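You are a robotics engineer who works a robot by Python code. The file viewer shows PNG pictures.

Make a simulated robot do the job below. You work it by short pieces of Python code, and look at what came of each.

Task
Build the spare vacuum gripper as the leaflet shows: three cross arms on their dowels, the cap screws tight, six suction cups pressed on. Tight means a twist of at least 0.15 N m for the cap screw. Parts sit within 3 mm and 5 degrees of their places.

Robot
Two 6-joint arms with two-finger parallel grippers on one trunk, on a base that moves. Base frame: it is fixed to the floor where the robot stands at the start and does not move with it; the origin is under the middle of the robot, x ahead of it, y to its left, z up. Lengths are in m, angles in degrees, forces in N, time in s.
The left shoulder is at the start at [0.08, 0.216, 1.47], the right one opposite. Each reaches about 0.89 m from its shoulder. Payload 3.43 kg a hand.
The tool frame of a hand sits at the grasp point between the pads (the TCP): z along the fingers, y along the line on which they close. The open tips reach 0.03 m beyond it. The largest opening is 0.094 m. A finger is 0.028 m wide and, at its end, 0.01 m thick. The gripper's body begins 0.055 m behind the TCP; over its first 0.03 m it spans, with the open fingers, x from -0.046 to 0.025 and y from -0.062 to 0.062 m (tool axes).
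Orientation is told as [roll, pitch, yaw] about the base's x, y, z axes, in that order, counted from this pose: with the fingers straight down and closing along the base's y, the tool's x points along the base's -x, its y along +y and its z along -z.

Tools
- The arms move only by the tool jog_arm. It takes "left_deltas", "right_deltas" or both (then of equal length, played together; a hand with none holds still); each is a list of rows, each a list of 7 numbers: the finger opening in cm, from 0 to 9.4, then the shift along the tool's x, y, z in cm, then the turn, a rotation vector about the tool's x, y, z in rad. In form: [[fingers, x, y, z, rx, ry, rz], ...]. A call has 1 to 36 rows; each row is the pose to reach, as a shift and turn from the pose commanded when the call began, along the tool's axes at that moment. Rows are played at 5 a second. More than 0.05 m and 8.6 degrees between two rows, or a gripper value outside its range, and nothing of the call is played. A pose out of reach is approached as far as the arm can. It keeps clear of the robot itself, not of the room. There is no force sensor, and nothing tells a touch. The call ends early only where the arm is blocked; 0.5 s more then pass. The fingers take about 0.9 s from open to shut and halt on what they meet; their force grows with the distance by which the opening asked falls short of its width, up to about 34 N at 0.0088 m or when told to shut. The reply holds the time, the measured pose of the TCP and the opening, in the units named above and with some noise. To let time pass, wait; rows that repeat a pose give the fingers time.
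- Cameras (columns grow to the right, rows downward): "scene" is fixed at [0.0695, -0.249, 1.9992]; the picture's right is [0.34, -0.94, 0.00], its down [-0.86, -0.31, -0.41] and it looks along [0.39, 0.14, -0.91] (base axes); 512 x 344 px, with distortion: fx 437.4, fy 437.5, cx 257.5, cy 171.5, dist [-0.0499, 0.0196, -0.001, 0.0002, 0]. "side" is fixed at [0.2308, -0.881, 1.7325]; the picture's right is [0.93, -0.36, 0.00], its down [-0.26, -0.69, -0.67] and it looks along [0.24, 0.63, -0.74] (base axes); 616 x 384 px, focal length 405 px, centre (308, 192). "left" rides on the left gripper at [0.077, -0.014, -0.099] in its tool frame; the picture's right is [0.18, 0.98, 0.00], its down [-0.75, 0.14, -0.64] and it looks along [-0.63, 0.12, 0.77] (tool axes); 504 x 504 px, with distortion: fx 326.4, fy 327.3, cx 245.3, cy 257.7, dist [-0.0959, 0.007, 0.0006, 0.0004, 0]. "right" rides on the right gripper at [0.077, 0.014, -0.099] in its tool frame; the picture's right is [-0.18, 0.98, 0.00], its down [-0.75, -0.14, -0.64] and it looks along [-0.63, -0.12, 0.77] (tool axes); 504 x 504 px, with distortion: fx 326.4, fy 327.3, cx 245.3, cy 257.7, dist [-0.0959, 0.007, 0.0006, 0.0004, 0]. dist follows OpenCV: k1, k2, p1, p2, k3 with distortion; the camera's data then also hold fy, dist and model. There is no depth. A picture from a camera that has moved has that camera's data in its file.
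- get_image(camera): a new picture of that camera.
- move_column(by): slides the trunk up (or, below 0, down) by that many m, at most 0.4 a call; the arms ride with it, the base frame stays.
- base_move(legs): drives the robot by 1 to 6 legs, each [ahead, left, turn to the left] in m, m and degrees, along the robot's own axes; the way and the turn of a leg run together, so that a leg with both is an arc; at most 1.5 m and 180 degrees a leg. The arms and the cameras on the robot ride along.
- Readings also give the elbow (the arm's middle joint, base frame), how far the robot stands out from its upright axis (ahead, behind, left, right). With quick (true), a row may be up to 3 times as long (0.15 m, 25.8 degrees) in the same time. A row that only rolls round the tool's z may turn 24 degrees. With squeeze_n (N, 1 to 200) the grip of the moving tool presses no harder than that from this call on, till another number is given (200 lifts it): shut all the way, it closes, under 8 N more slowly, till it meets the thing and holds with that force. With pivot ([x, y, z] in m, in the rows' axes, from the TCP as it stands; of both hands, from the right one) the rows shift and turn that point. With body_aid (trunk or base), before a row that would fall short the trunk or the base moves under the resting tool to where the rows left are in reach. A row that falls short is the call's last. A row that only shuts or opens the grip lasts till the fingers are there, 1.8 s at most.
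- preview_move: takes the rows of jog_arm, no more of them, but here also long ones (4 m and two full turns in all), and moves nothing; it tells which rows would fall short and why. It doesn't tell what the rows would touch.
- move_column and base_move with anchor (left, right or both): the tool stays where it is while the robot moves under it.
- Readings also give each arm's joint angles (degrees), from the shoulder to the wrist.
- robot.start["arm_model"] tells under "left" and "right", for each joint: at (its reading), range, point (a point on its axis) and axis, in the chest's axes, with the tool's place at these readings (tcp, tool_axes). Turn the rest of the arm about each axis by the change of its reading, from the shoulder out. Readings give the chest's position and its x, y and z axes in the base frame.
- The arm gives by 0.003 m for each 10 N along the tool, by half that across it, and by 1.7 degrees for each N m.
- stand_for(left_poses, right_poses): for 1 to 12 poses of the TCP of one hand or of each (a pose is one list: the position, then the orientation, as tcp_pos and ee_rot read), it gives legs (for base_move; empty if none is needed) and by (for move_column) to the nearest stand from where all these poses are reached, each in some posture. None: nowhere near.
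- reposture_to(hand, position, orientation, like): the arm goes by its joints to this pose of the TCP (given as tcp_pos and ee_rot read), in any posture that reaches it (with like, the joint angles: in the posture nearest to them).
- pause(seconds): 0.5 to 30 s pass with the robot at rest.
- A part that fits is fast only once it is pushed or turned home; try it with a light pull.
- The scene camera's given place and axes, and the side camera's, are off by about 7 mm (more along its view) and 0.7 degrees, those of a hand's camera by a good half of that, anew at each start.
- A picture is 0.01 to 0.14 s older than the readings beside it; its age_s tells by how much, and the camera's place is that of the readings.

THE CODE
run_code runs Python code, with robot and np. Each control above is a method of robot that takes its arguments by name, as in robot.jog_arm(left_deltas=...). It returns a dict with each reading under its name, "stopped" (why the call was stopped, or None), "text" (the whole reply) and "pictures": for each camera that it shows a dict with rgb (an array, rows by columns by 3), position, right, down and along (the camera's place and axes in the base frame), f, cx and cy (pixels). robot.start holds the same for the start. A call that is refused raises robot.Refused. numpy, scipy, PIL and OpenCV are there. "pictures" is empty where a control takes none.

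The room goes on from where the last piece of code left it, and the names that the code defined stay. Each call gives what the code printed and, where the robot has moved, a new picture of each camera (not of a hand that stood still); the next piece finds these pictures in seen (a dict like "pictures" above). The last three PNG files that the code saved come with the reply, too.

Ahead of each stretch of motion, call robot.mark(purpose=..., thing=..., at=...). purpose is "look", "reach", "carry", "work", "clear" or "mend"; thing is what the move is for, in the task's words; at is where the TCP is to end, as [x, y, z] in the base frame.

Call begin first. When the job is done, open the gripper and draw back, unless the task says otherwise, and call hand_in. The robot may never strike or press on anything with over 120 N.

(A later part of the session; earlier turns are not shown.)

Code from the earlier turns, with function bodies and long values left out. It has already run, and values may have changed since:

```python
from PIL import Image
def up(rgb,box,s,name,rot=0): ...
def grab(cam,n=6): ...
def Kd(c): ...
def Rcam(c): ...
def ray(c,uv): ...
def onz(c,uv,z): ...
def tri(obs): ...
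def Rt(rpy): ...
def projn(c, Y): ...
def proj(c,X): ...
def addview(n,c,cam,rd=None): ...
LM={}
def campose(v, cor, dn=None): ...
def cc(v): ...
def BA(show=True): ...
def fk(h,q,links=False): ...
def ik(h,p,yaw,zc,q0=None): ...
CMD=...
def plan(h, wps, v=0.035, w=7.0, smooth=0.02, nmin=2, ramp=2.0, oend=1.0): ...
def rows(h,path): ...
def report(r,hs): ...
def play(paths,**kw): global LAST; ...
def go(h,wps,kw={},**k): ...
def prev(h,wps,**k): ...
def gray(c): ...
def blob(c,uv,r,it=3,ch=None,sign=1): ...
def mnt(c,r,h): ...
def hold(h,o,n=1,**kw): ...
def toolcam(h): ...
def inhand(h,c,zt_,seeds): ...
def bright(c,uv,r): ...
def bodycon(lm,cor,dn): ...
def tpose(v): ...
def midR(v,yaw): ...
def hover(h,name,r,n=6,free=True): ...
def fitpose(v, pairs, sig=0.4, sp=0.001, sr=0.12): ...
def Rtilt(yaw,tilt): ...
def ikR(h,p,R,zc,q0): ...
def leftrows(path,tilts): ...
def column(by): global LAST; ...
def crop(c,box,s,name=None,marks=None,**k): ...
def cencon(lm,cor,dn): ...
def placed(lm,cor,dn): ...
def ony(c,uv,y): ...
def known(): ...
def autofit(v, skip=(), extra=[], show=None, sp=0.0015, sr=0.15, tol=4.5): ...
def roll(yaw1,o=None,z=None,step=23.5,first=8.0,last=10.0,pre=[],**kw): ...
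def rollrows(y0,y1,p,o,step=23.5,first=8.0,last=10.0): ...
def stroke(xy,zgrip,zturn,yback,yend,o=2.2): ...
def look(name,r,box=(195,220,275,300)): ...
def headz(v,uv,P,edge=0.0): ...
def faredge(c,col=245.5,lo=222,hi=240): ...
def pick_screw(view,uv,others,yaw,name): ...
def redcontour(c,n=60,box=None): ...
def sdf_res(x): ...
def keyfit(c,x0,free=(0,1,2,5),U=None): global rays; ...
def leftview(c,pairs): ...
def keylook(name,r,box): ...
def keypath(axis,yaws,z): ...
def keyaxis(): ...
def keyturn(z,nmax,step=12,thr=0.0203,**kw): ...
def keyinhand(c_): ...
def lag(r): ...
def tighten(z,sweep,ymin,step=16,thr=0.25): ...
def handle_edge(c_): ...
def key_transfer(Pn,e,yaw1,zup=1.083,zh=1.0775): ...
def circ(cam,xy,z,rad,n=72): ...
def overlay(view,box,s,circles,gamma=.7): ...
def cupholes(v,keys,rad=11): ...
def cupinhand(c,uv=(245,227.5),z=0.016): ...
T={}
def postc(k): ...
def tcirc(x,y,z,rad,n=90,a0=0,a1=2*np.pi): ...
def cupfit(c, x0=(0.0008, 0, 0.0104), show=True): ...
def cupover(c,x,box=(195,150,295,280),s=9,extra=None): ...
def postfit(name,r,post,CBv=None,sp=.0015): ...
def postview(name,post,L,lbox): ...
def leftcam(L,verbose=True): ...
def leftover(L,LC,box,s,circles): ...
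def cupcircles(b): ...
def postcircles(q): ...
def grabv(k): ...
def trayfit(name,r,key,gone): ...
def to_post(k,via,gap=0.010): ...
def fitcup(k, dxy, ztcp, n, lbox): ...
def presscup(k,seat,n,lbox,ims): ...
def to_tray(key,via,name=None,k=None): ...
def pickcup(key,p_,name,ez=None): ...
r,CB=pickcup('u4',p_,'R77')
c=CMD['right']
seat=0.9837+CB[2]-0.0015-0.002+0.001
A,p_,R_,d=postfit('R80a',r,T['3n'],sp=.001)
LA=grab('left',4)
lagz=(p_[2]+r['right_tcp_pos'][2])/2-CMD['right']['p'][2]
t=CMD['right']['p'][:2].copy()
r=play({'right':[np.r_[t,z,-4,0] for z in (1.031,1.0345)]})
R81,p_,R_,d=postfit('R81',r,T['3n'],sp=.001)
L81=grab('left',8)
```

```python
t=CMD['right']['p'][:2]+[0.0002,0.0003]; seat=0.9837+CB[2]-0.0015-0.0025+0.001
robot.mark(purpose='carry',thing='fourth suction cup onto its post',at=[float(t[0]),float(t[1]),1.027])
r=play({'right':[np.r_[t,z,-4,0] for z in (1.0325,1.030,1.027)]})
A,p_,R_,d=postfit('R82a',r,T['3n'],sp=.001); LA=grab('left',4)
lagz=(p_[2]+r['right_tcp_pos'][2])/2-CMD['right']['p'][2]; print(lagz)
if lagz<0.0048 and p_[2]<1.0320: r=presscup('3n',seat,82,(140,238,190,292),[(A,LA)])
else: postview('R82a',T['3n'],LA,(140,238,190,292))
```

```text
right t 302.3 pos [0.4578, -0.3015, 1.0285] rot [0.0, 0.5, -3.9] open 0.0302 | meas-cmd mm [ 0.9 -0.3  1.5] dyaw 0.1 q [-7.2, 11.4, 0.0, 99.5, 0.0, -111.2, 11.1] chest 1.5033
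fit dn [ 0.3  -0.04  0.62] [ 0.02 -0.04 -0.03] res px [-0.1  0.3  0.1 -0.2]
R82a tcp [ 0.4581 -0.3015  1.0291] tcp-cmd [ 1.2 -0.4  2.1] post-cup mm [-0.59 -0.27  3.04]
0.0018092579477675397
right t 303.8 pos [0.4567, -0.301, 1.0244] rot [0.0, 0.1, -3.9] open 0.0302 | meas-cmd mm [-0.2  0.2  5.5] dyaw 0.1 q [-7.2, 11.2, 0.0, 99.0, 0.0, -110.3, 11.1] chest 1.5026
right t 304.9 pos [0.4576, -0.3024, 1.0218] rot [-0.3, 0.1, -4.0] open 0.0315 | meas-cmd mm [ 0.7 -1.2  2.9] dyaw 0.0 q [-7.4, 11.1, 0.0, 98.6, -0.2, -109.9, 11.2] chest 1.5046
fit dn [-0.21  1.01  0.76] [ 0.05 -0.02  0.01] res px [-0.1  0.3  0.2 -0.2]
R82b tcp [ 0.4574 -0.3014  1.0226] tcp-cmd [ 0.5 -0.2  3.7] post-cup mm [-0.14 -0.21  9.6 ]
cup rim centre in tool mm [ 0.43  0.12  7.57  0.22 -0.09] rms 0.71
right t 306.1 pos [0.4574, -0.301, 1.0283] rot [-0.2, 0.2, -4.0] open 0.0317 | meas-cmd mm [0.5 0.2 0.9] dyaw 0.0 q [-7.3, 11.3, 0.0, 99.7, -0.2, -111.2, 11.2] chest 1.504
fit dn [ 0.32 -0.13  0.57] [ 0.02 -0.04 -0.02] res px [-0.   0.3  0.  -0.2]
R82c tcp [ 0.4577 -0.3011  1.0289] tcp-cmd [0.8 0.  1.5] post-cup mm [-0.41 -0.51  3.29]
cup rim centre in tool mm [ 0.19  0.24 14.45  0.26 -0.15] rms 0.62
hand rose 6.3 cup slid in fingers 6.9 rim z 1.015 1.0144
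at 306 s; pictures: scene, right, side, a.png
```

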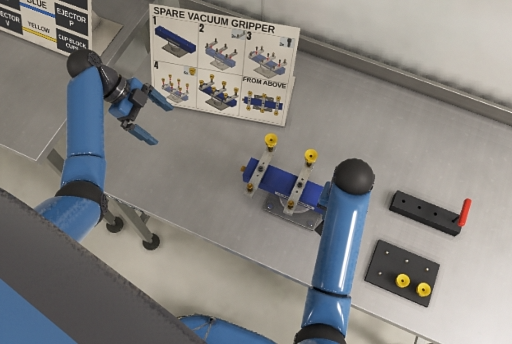

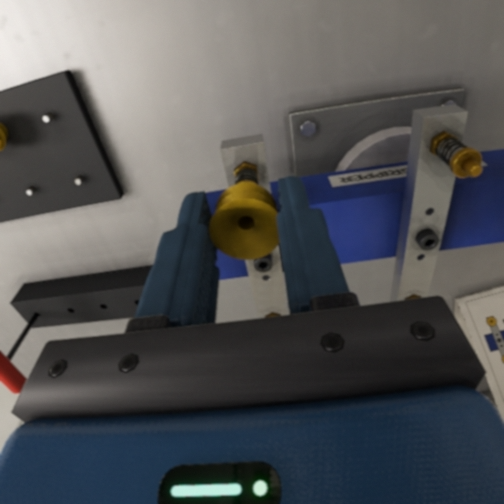

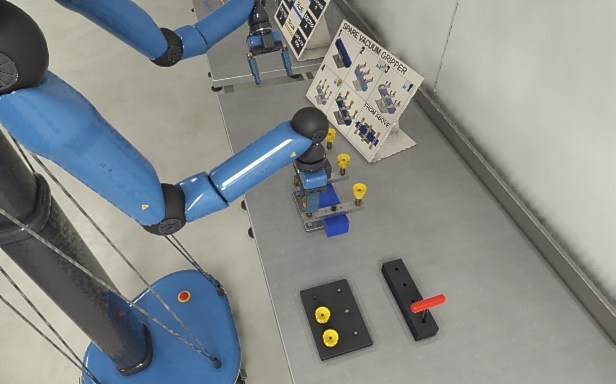

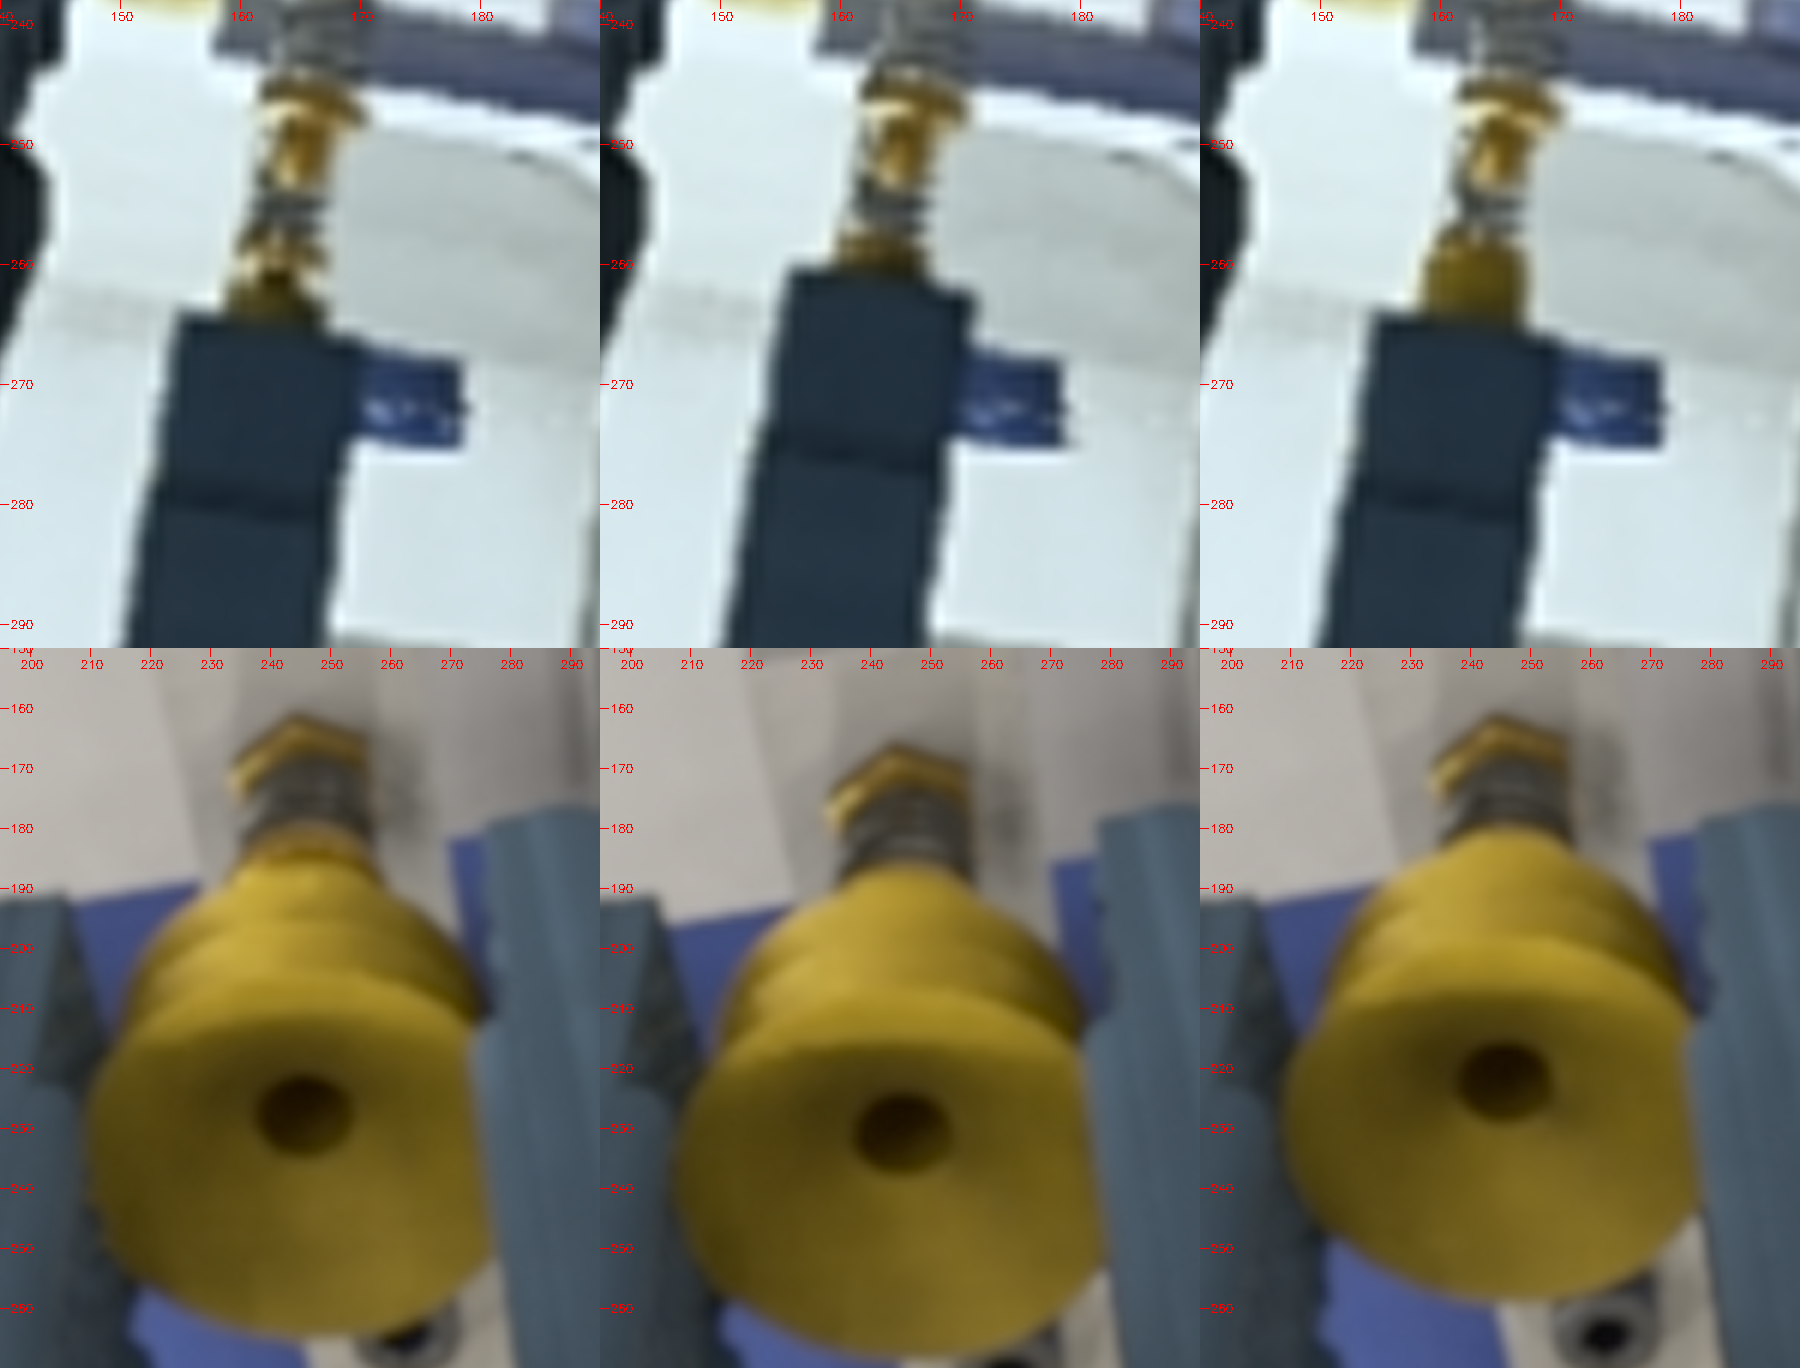

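```python
ET=np.array([-0.0003,-0.0009,0.002])
def to_tray2(key,via,smooth=0.008):
    c=CMD['right']; x,y,z=c['p']; u=LM[key]-ET
    sv=dict(c); c['o']=4.1
    p=plan('right',via+[(u[0]+0.001,u[1]+0.004,0.95,-4,4.1),(u[0],u[1],0.919,-4,4.1)],v=0.04,smooth=smooth); c.update(sv)
    print(np.round(p,3)[:,:3].tolist()); pv=robot.preview_move(right_deltas=rows('right',p)); print(pv['text'])
    return p,u,'every row' in pv['text']
x,y,z=CMD['right']['p']
p,u,ok=to_tray2('u5',[(x-0.052,y+0.0036,1.028,-4,4.1),(0.404,-0.40,1.0,-4,4.1)])
```

```text
[[0.447, -0.301, 1.027], [0.419, -0.299, 1.028], [0.405, -0.326, 1.02], [0.404, -0.363, 1.01], [0.404, -0.4, 0.999], [0.405, -0.436, 0.984], [0.406, -0.471, 0.969], [0.407, -0.506, 0.953], [0.406, -0.517, 0.929], [0.406, -0.518, 0.919]]
every row is in reach
at 306 s; pictures: scene, side
```

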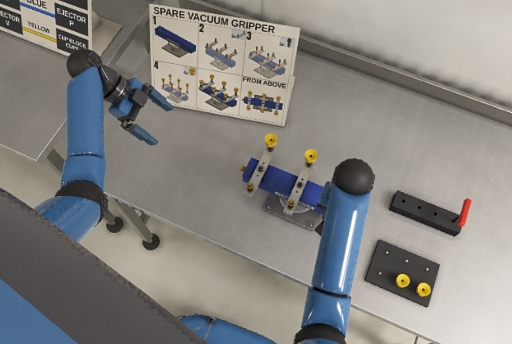

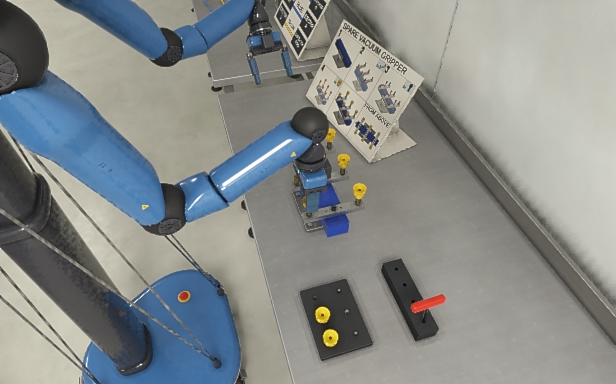

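```python
p=[np.r_[a,b,c_,-4,4.1] for a,b,c_ in ((0.448,-0.3005,1.028),(0.428,-0.299,1.028),(0.408,-0.303,1.026),(0.403,-0.330,1.019))]+p[3:]
pv=robot.preview_move(right_deltas=rows('right',p)); print(pv['text'])
robot.mark(purpose='clear',thing='fitted suction cup',at=[0.408,-0.303,1.026])
r=hold('right',4.1,squeeze_n=200)
robot.mark(purpose='reach',thing='fifth suction cup',at=[float(u[0]),float(u[1]),0.919])
r=play({'right':p})
p_,R_=trayfit('R83',r,'u5',['u3','u2','u1','u4'])
```

```text
every row is in reach
right t 306.9 pos [0.4589, -0.3016, 1.0307] rot [-0.2, 0.2, -4.0] open 0.0409 | meas-cmd mm [ 2.  -0.4  3.3] dyaw 0.0 q [-7.3, 11.4, 0.0, 99.7, -0.2, -111.3, 11.2] chest 1.504
right t 309.5 pos [0.4047, -0.5201, 0.9217] rot [-0.3, 0.3, -4.0] open 0.0409 | meas-cmd mm [-1.1 -1.6  2.7] dyaw 0.0 q [24.5, 6.7, 0.0, 86.1, -0.2, -92.9, -20.6] chest 1.504
fit dn [ 0.06  0.2  -0.51] [ 0.04 -0.   -0.05] res px [-0.   0.4  0.  -0.4]
R83 n 2 tcp [ 0.4048 -0.5199  0.9212] tcp-cmd [-1.  -1.4  2.2] cup-tcp [  0.7   0.5 -47.2]
at 310 s; pictures: scene, right, side, a.png
```

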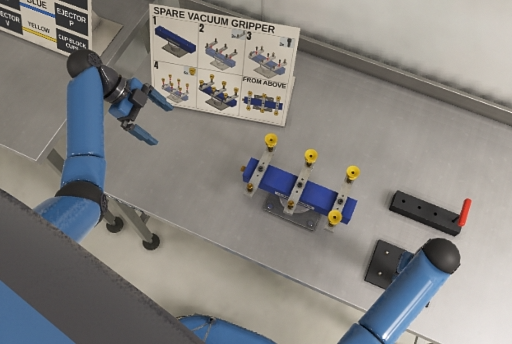

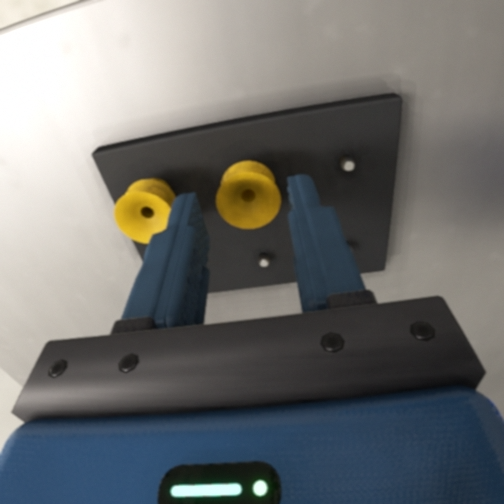

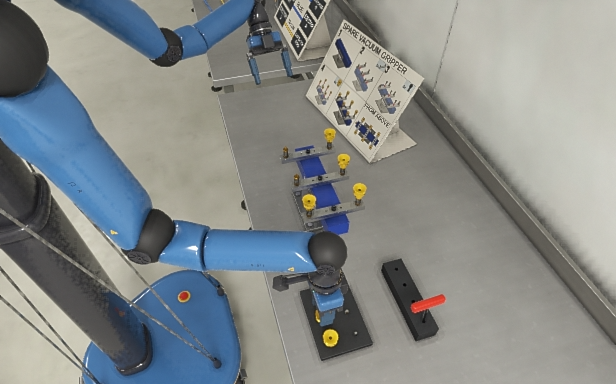

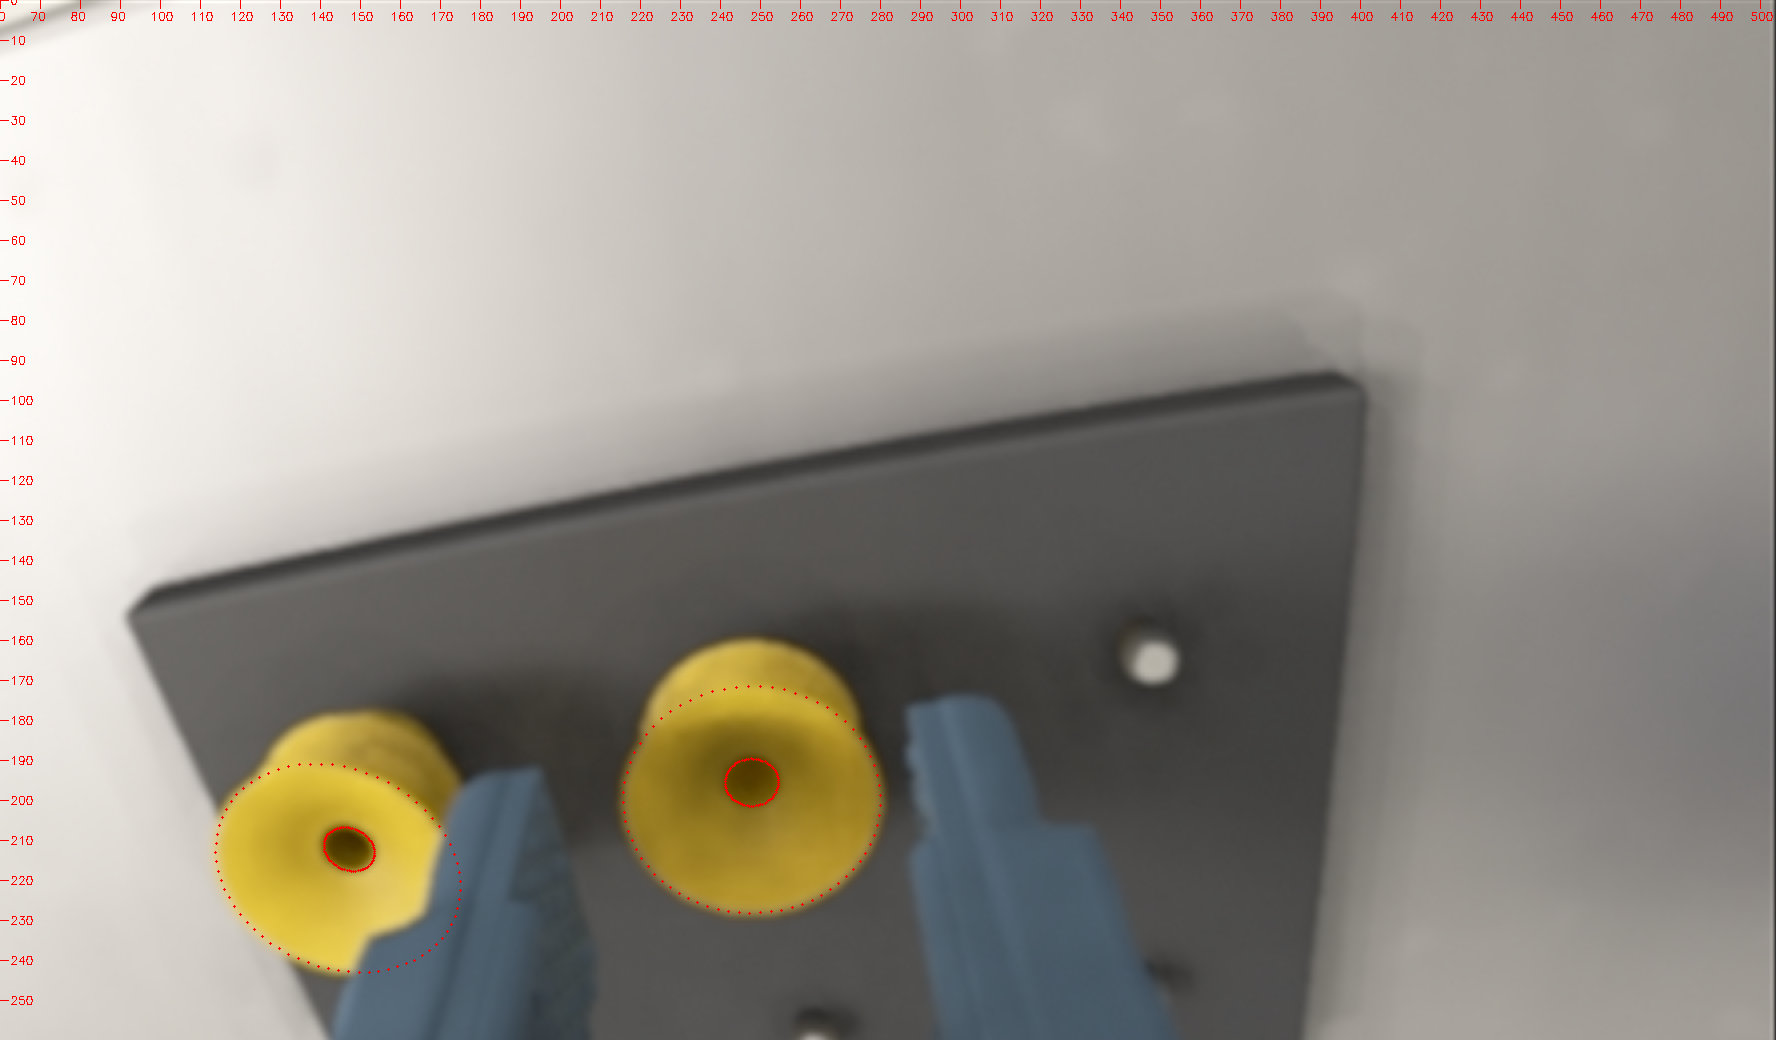

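```python
r,CB=pickcup('u5',p_,'R84'); print(CB)
EP=np.array([0.0010,-0.0004,0.0022])
if 0.028<r['right_opening']<0.032:
    r=to_post('2n',[(0.403,-0.39,1.005,-4,0),(0.402,-0.265,1.028,-4,0),(0.447,-0.205,1.046,-4,0),(0.463,-0.192,1.044,-4,0)],gap=0.005)
    if r:
        post=T['2n'].copy(); R85,p_,R_,d=postfit('R85',r,post,sp=.001); L85=grab('left',8)
        postview('R85',post,L85,(142,225,192,290))
```

```text
right t 311.3 pos [0.4067, -0.5175, 0.8913] rot [-0.3, 0.3, -4.0] open 0.0301 | meas-cmd mm [0.3 0.4 3.5] dyaw 0.0 q [24.2, 7.4, 0.0, 79.7, -0.3, -87.4, -20.3] chest 1.504
cup rim centre in tool mm [ 0.88  0.24 10.36  0.26 -0.1 ] rms 0.43
rim in tool [ 0.66  0.2  10.67]
[0.0009 0.0002 0.0409]
[[0.407, -0.518, 0.898], [0.407, -0.515, 0.929], [0.406, -0.488, 0.958], [0.405, -0.45, 0.976], [0.404, -0.413, 0.994], [0.403, -0.373, 1.008], [0.403, -0.332, 1.016], [0.402, -0.291, 1.023], [0.412, -0.252, 1.032], [0.436, -0.22, 1.041], [0.457, -0.197, 1.041], [0.464, -0.192, 1.036]]
every row is in reach
right t 314.2 pos [0.4646, -0.1928, 1.0378] rot [-0.3, 0.3, -4.0] open 0.0301 | meas-cmd mm [ 0.4 -1.2  2.1] dyaw 0.0 q [-21.1, 17.0, 0.0, 93.3, 0.0, -110.6, 25.0] chest 1.504
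fit dn [ 0.79  0.71 -0.28] [ 0.06 -0.04  0.03] res px [-0.   0.3 -0.  -0.2  0.4  0.1 -0.1 -0.1]
R85 tcp [ 0.4654 -0.1921  1.0375] tcp-cmd [ 1.2 -0.5  1.8] post-cup mm [ 0.01  0.23 -4.65]
at 314 s; pictures: scene, right, side, b.png, a.png
```

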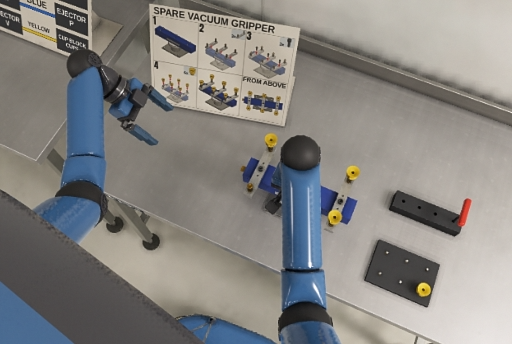

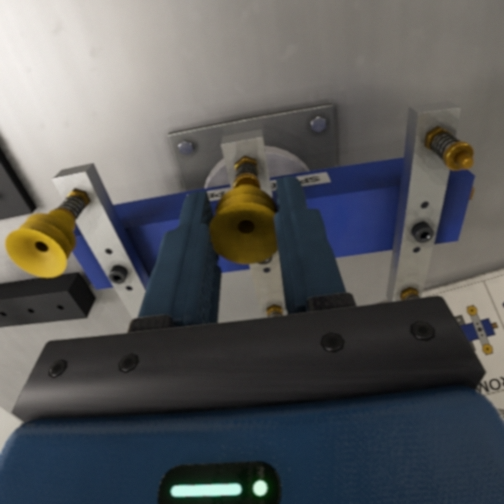

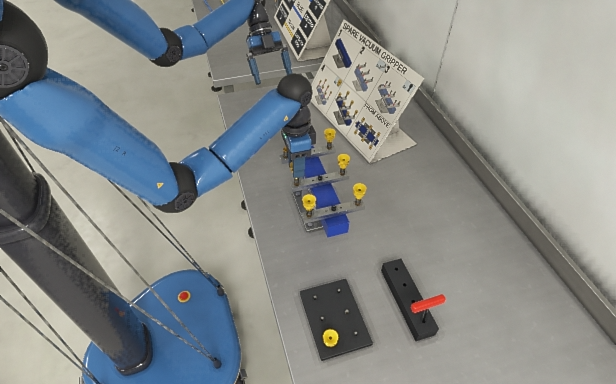

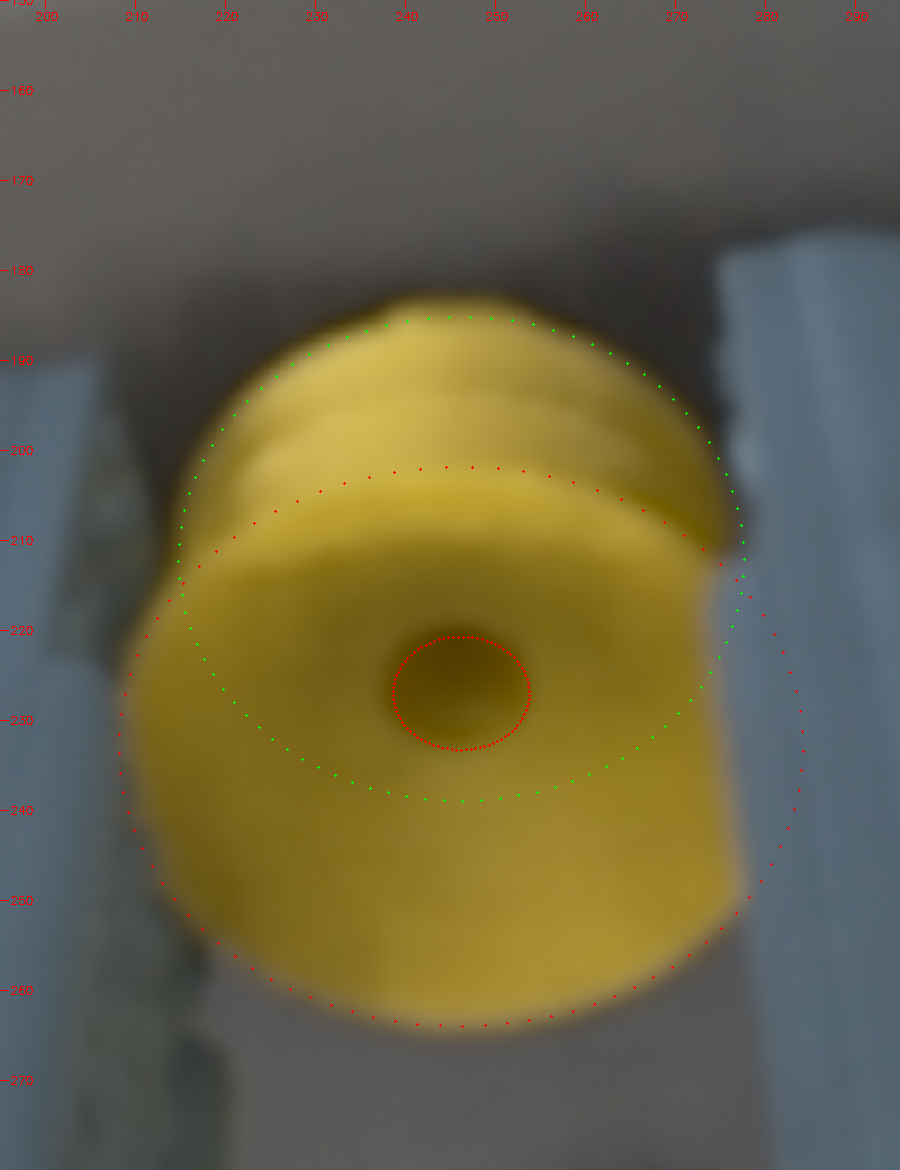

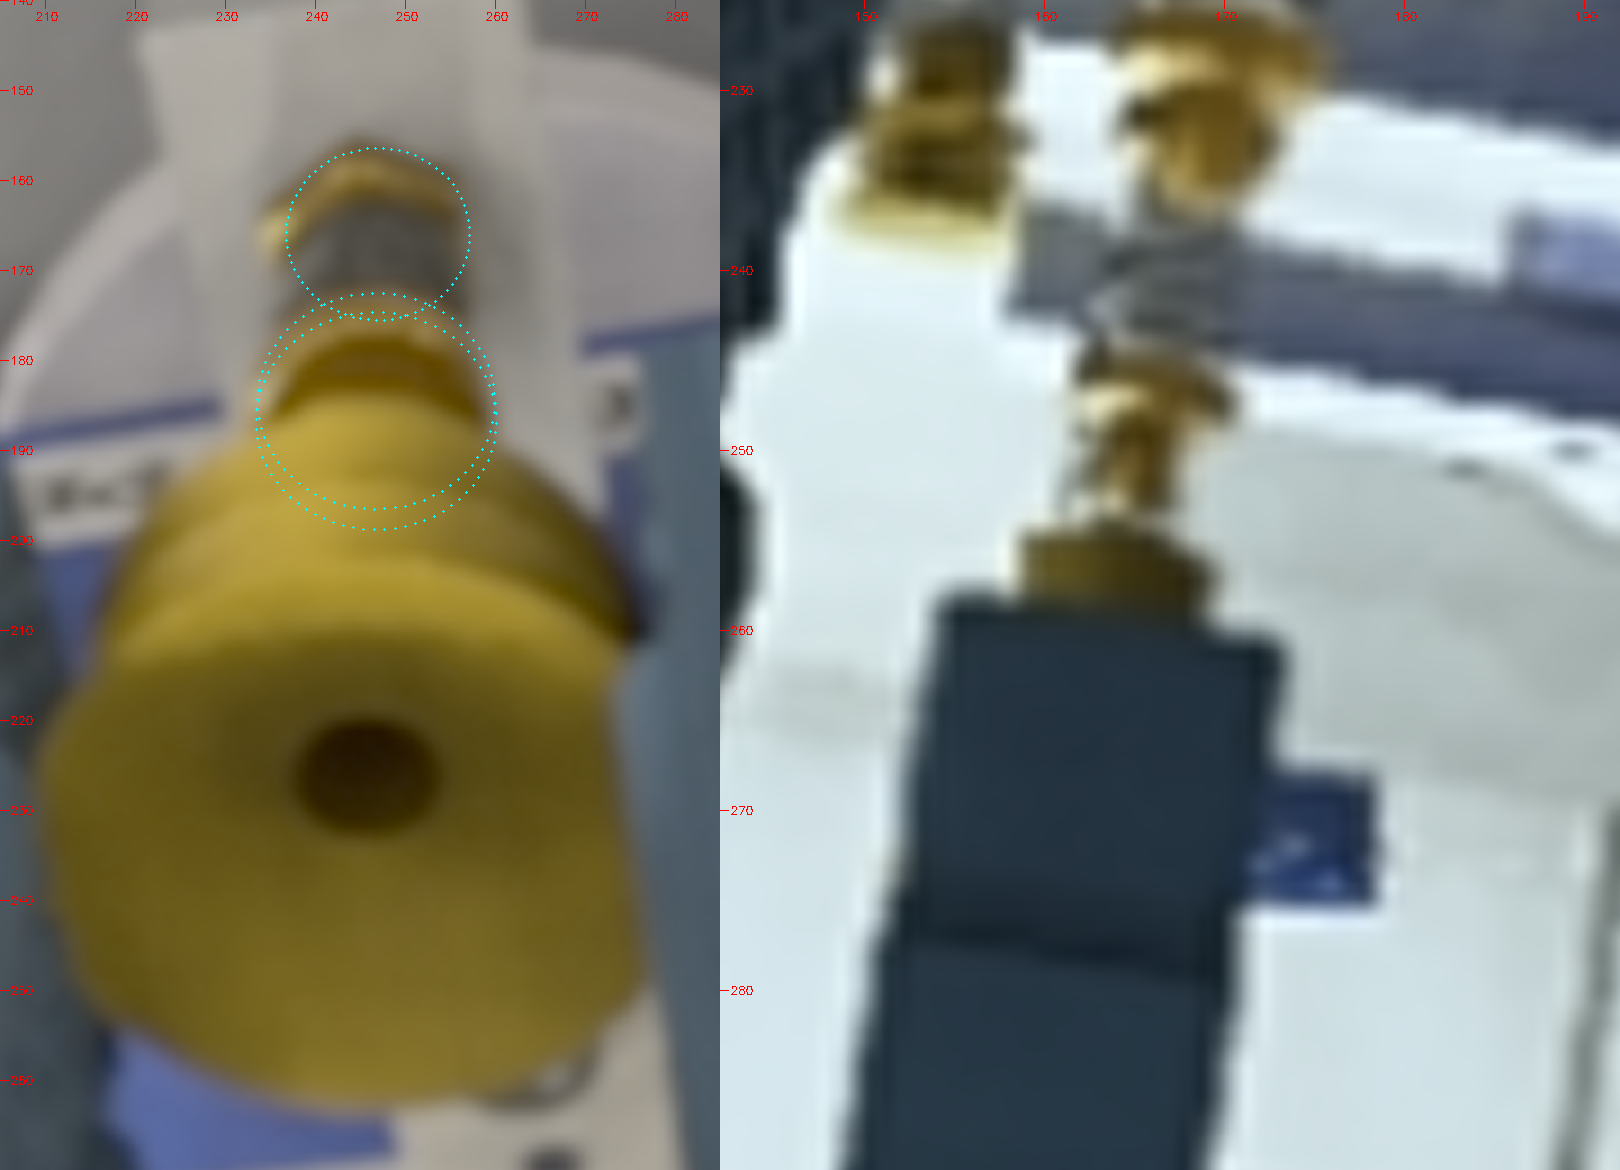

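```python
def fitcup(k,dxy,ez,n,lbox):
    c=CMD['right']; t=c['p'][:2]+dxy; seat=0.9837+CB[2]-0.0005-ez; z0=c['p'][2]; z1=seat+0.0048
    robot.mark(purpose='carry',thing='suction cup onto its post',at=[float(t[0]),float(t[1]),float(z1)])
    r=play({'right':[np.r_[t,z,-4,0] for z in (z0-0.002,(z0-0.002+z1)/2,z1)]})
    A,p_,R_,d=postfit(f'R{n}a',r,T[k],sp=.001); LA=grab('left',4)
    lagz=(p_[2]+r['right_tcp_pos'][2])/2-CMD['right']['p'][2]
    ok=lagz<ez+0.0022 and np.hypot(*d[:2])<0.0017
    print('lag',lagz,'ez',ez,'ok',ok)
    if not ok: postview(f'R{n}a',T[k],LA,lbox); return None
    return presscup(k,seat,n,lbox,[(A,LA)])
r=fitcup('2n',np.array([0.0003,0.0002]),0.002,86,(142,228,192,282))
```

```text
right t 315.2 pos [0.4658, -0.1911, 1.0286] rot [-0.2, 0.4, -3.9] open 0.0301 | meas-cmd mm [1.3 0.3 1.7] dyaw 0.1 q [-21.1, 16.8, 0.0, 91.9, 0.0, -109.1, 25.0] chest 1.504
fit dn [ 0.34 -0.9   0.11] [-0.02 -0.04 -0.02] res px [ 0.   0.3 -0.1 -0.2  0.3  0.2 -0.2 -0.2]
R86a tcp [ 0.4661 -0.192   1.0287] tcp-cmd [ 1.6 -0.6  1.8] post-cup mm [-0.67  0.12  4.15]
lag 0.0017870594507802817 ez 0.002 ok True
right t 316.6 pos [0.4654, -0.1915, 1.0256] rot [-0.3, 0.1, -4.1] open 0.0301 | meas-cmd mm [ 0.9 -0.1  5.5] dyaw -0.1 q [-21.2, 16.5, 0.0, 91.7, -0.3, -108.5, 25.0] chest 1.5038
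right t 317.7 pos [0.4649, -0.1924, 1.0238] rot [0.0, -0.1, -4.1] open 0.0316 | meas-cmd mm [ 0.4 -1.   3.7] dyaw -0.1 q [-21.1, 16.3, 0.0, 91.7, 0.0, -107.8, 25.0] chest 1.5039
fit dn [ 0.84  0.33 -0.41] [-0.   -0.04  0.06] res px [ 0.   0.3 -0.1 -0.3  0.2  0.1]
R86b tcp [ 0.4657 -0.1921  1.0234] tcp-cmd [ 1.2 -0.7  3.3] post-cup mm [-0.63  0.06  9.49]
cup rim centre in tool mm [ 0.54  0.07  8.9   0.26 -0.06] rms 0.76
right t 318.9 pos [0.4668, -0.1932, 1.0313] rot [0.0, 0.0, -3.9] open 0.0316 | meas-cmd mm [ 2.3 -1.8  2.7] dyaw 0.1 q [-21.0, 16.6, 0.0, 92.4, 0.1, -109.1, 25.0] chest 1.504
fit dn [-0.63  0.81 -1.02] [0.06 0.02 0.01] res px [-0.1  0.2  0.  -0.2  0.4  0.1 -0.2 -0.2]
R86c tcp [ 0.4662 -0.1924  1.0303] tcp-cmd [ 1.7 -1.   1.7] post-cup mm [-0.95  0.32  2.59]
cup rim centre in tool mm [ 0.77  0.13 11.16  0.26 -0.01] rms 0.65
hand rose 6.9 cup slid in fingers 2.3 rim z 1.0145 1.0191
at 319 s; pictures: scene, right, side, a.png
```

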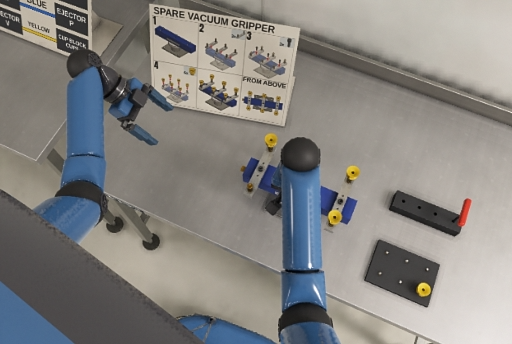

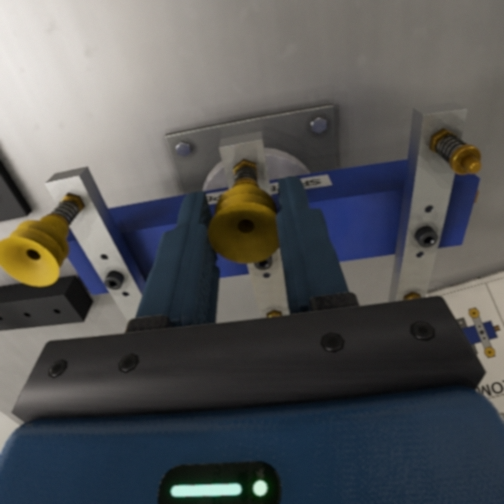

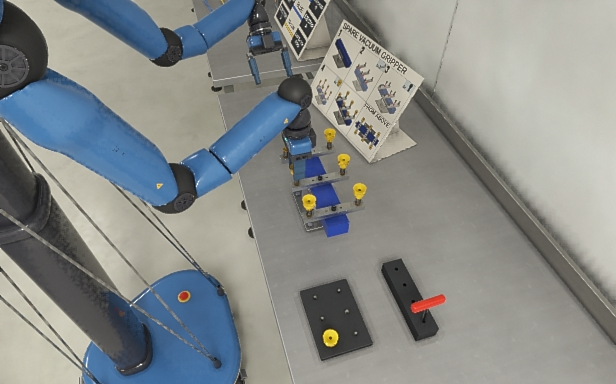

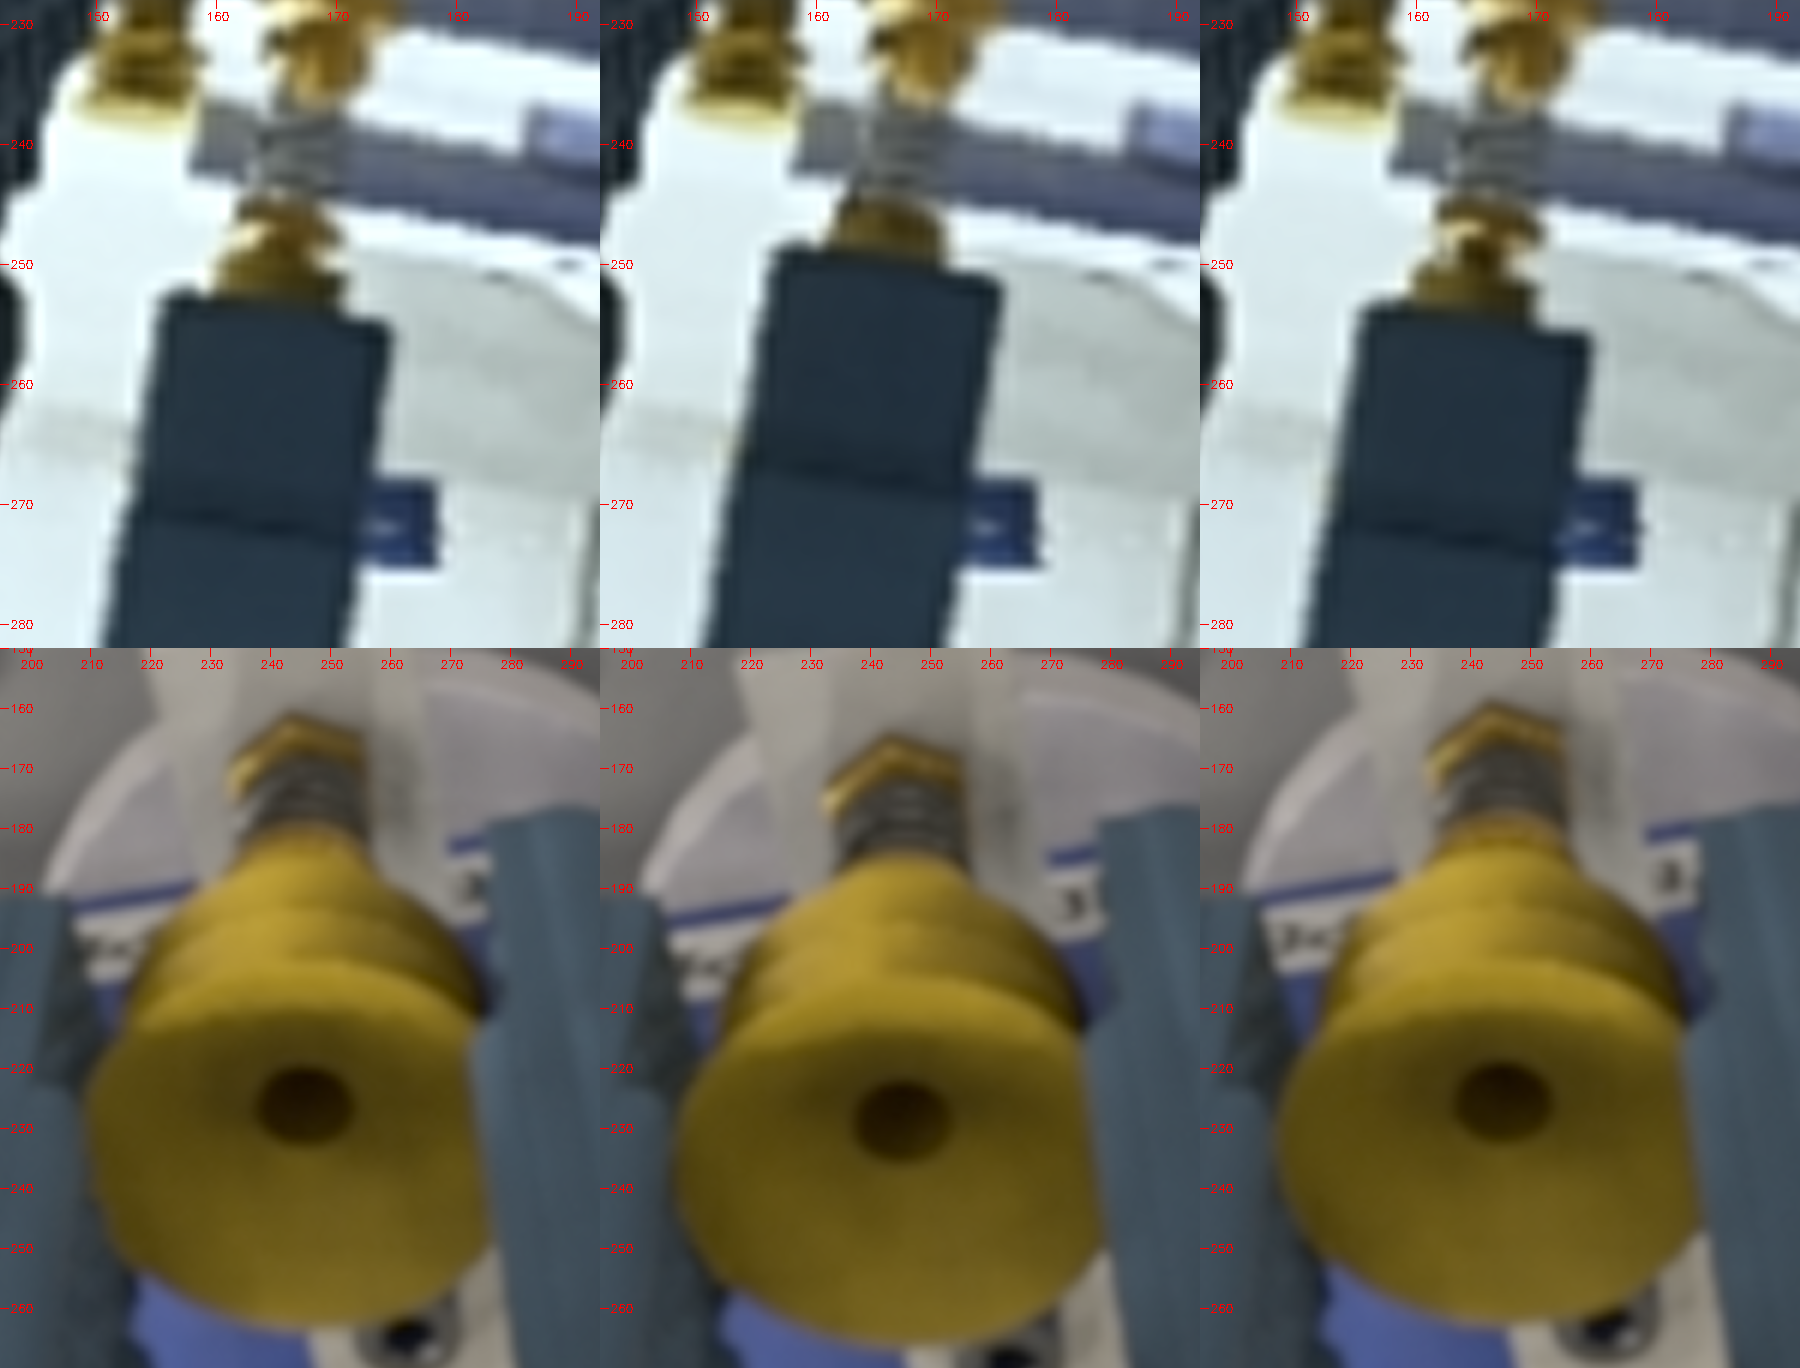

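```python
t=CMD['right']['p'][:2]+[-0.0005,0.0]
zs=0.9837+0.0112+0.0302-0.0018   # command at which it just seats
robot.mark(purpose='mend',thing='fifth suction cup came off with the light pull; press it home again',at=[float(t[0]),float(t[1]),float(zs-0.014)])
r=hold('right',0,squeeze_n=200)
r=play({'right':[np.r_[t,zs+z,-4,0] for z in (0.001,-0.005,-0.010,-0.014,-0.014)]})
A,p1,R_,d=postfit('R87a',r,T['2n'],sp=.001); LA=grab('left',4); x1=cupfit(A)
r=play({'right':[np.r_[t,zs+z,-4,0] for z in (-0.008,-0.002,0.001,0.003)]})
B,p2,R_,d=postfit('R87b',r,T['2n'],sp=.001); LB=grab('left',4); x2=cupfit(B)
print('rim z',p1[2]-x1[2],p2[2]-x2[2])
ims=[(A,LA),(B,LB)]
a=np.hstack([crop(L,(142,228,192,282),12,grid=10)[:,:600] for R,L in ims]); b=np.hstack([crop(R,(195,150,295,270),6,grid=10,gamma=.7) for R,L in ims])
Image.fromarray(np.vstack([a,b])).save('a.png')
```

```text
right t 319.6 pos [0.4664, -0.1935, 1.0308] rot [0.0, 0.0, -3.9] open 0.0299 | meas-cmd mm [ 1.9 -2.1  2.2] dyaw 0.1 q [-21.0, 16.5, 0.0, 92.5, 0.1, -109.1, 25.0] chest 1.504
right t 320.7 pos [0.465, -0.1925, 1.0256] rot [0.1, -0.5, -4.0] open 0.0299 | meas-cmd mm [ 1.  -1.1 16.3] dyaw 0.0 q [-21.0, 16.5, 0.0, 91.4, -0.1, -107.5, 25.0] chest 1.5033
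fit dn [ 0.91  0.34 -0.23] [ 0.05 -0.05  0.01] res px [-0.1  0.4 -0.  -0.3  0.4  0.2 -0.1 -0.2]
R87a tcp [ 0.4659 -0.1922  1.0254] tcp-cmd [ 1.9 -0.7 16.1] post-cup mm [-1.1   0.06  7.51]
cup rim centre in tool mm [ 0.47  0.03 11.28  0.27 -0.03] rms 0.71
right t 321.7 pos [0.4652, -0.1925, 1.0255] rot [0.1, 0.3, -4.0] open 0.0299 | meas-cmd mm [ 1.2 -1.1 -0.8] dyaw 0.0 q [-21.0, 16.3, 0.0, 92.1, 0.2, -108.5, 25.0] chest 1.5034
fit dn [ 0.97  0.35 -0.12] [ 0.03 -0.05  0.04] res px [ 0.   0.3 -0.1 -0.2  0.4  0.2 -0.2 -0.2]
R87b tcp [ 0.4662 -0.1922  1.0254] tcp-cmd [ 2.2 -0.7 -0.9] post-cup mm [-0.79  0.03  7.49]
cup rim centre in tool mm [ 0.24  0.01 11.39  0.26 -0.06] rms 0.67
rim z 1.0140915155637307 1.013991831256248
at 322 s; pictures: scene, right, side, a.png
```

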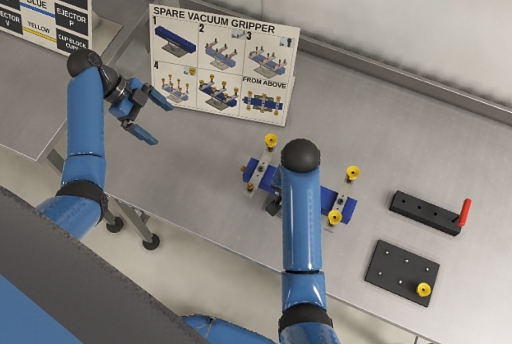

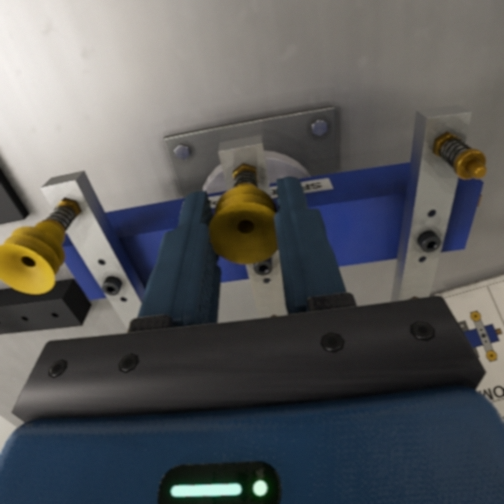

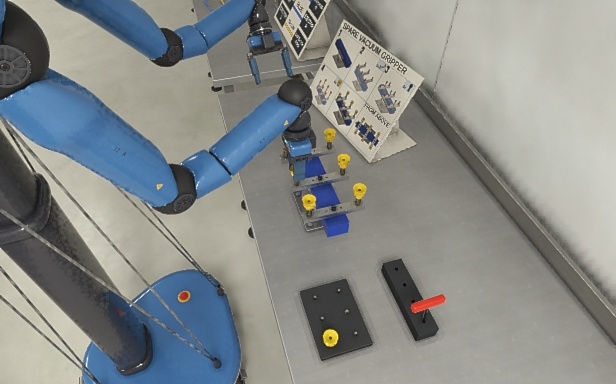

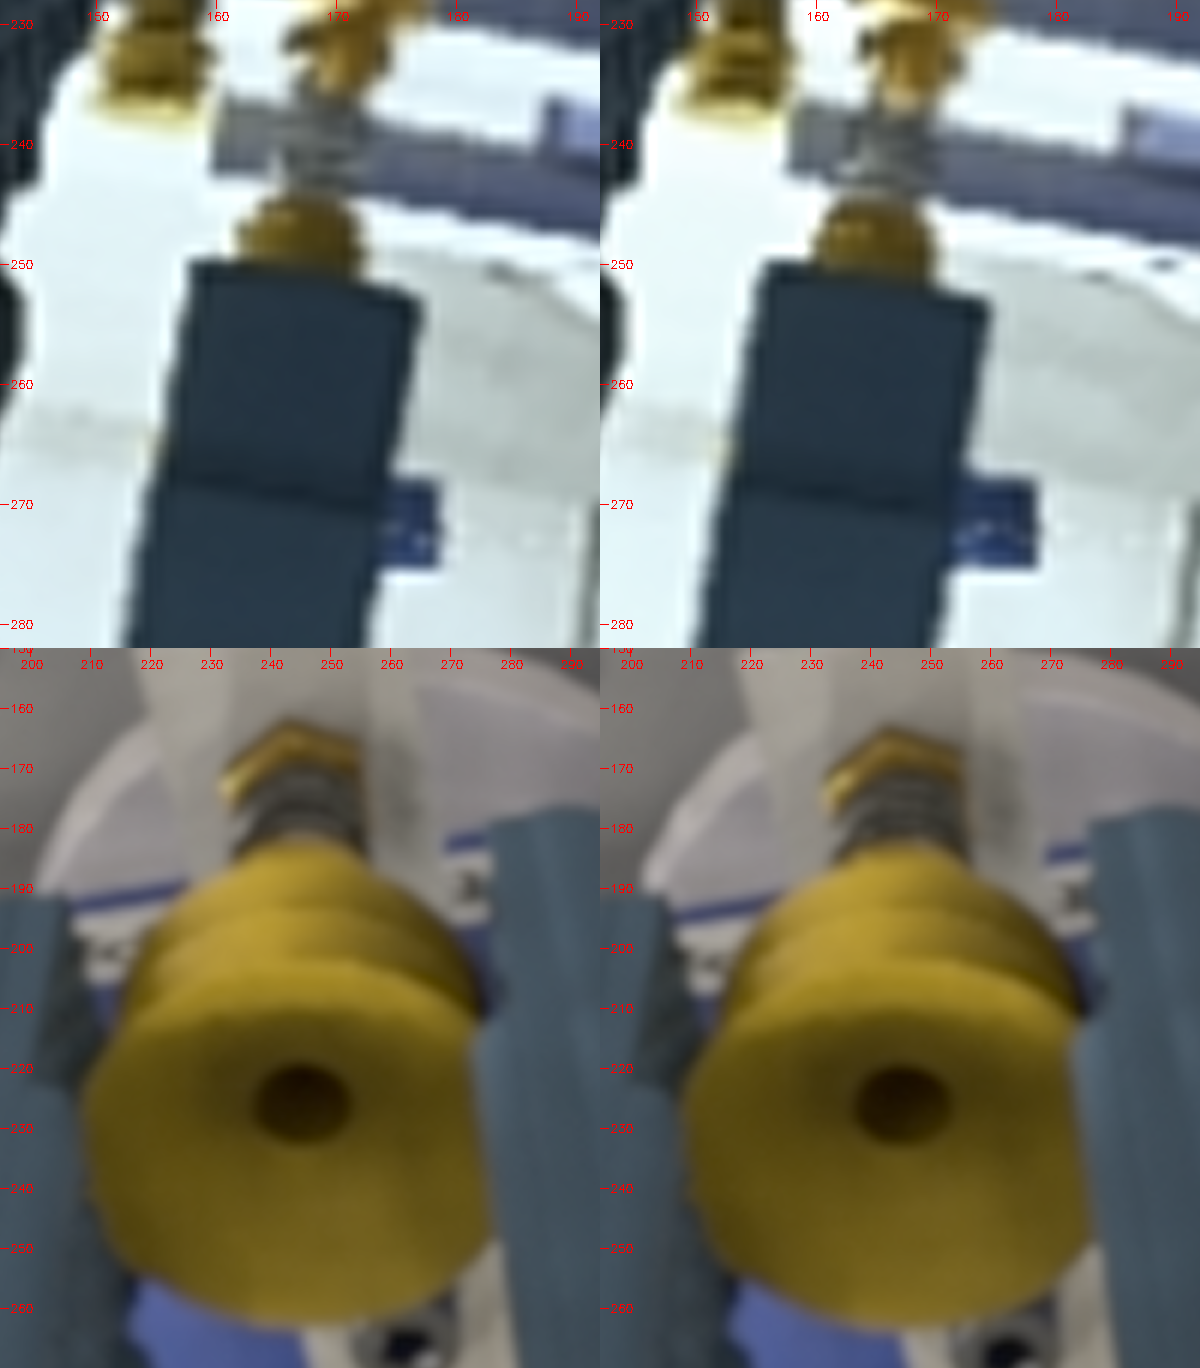

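```python
robot.mark(purpose='work',thing='pull test on fifth suction cup',at=[float(t[0]),float(t[1]),float(zs+0.005)])
r=play({'right':[np.r_[t,zs+z,-4,0] for z in (0.004,0.005)]})
C,p3,R_,d=postfit('R87c',r,T['2n'],sp=.001); LC_=grab('left',4); x3=cupfit(C)
print('rim z',p3[2]-x3[2])
ims=[(A,LA),(B,LB),(C,LC_)]
a=np.hstack([crop(L,(142,228,192,282),12,grid=10)[:,:600] for R,L in ims]); b=np.hstack([crop(R,(195,150,295,270),6,grid=10,gamma=.7) for R,L in ims])
Image.fromarray(np.vstack([a,b])).save('a.png')
```

```text
right t 322.6 pos [0.4648, -0.1922, 1.0309] rot [0.0, 0.2, -4.0] open 0.0298 | meas-cmd mm [ 0.8 -0.8  2.6] dyaw 0.0 q [-21.0, 16.6, 0.0, 92.6, 0.0, -109.2, 25.0] chest 1.5043
fit dn [ 1.32 -0.1   0.07] [ 0.02 -0.08  0.01] res px [ 0.   0.4 -0.2 -0.2  0.4  0.2 -0.1 -0.2]
R87c tcp [ 0.4661 -0.1923  1.031 ] tcp-cmd [ 2.1 -0.9  2.7] post-cup mm [-0.83  0.26  1.9 ]
cup rim centre in tool mm [ 0.59  0.08 10.89  0.24 -0.05] rms 0.6
rim z 1.020084685996028
at 323 s; pictures: scene, right, side, a.png
```

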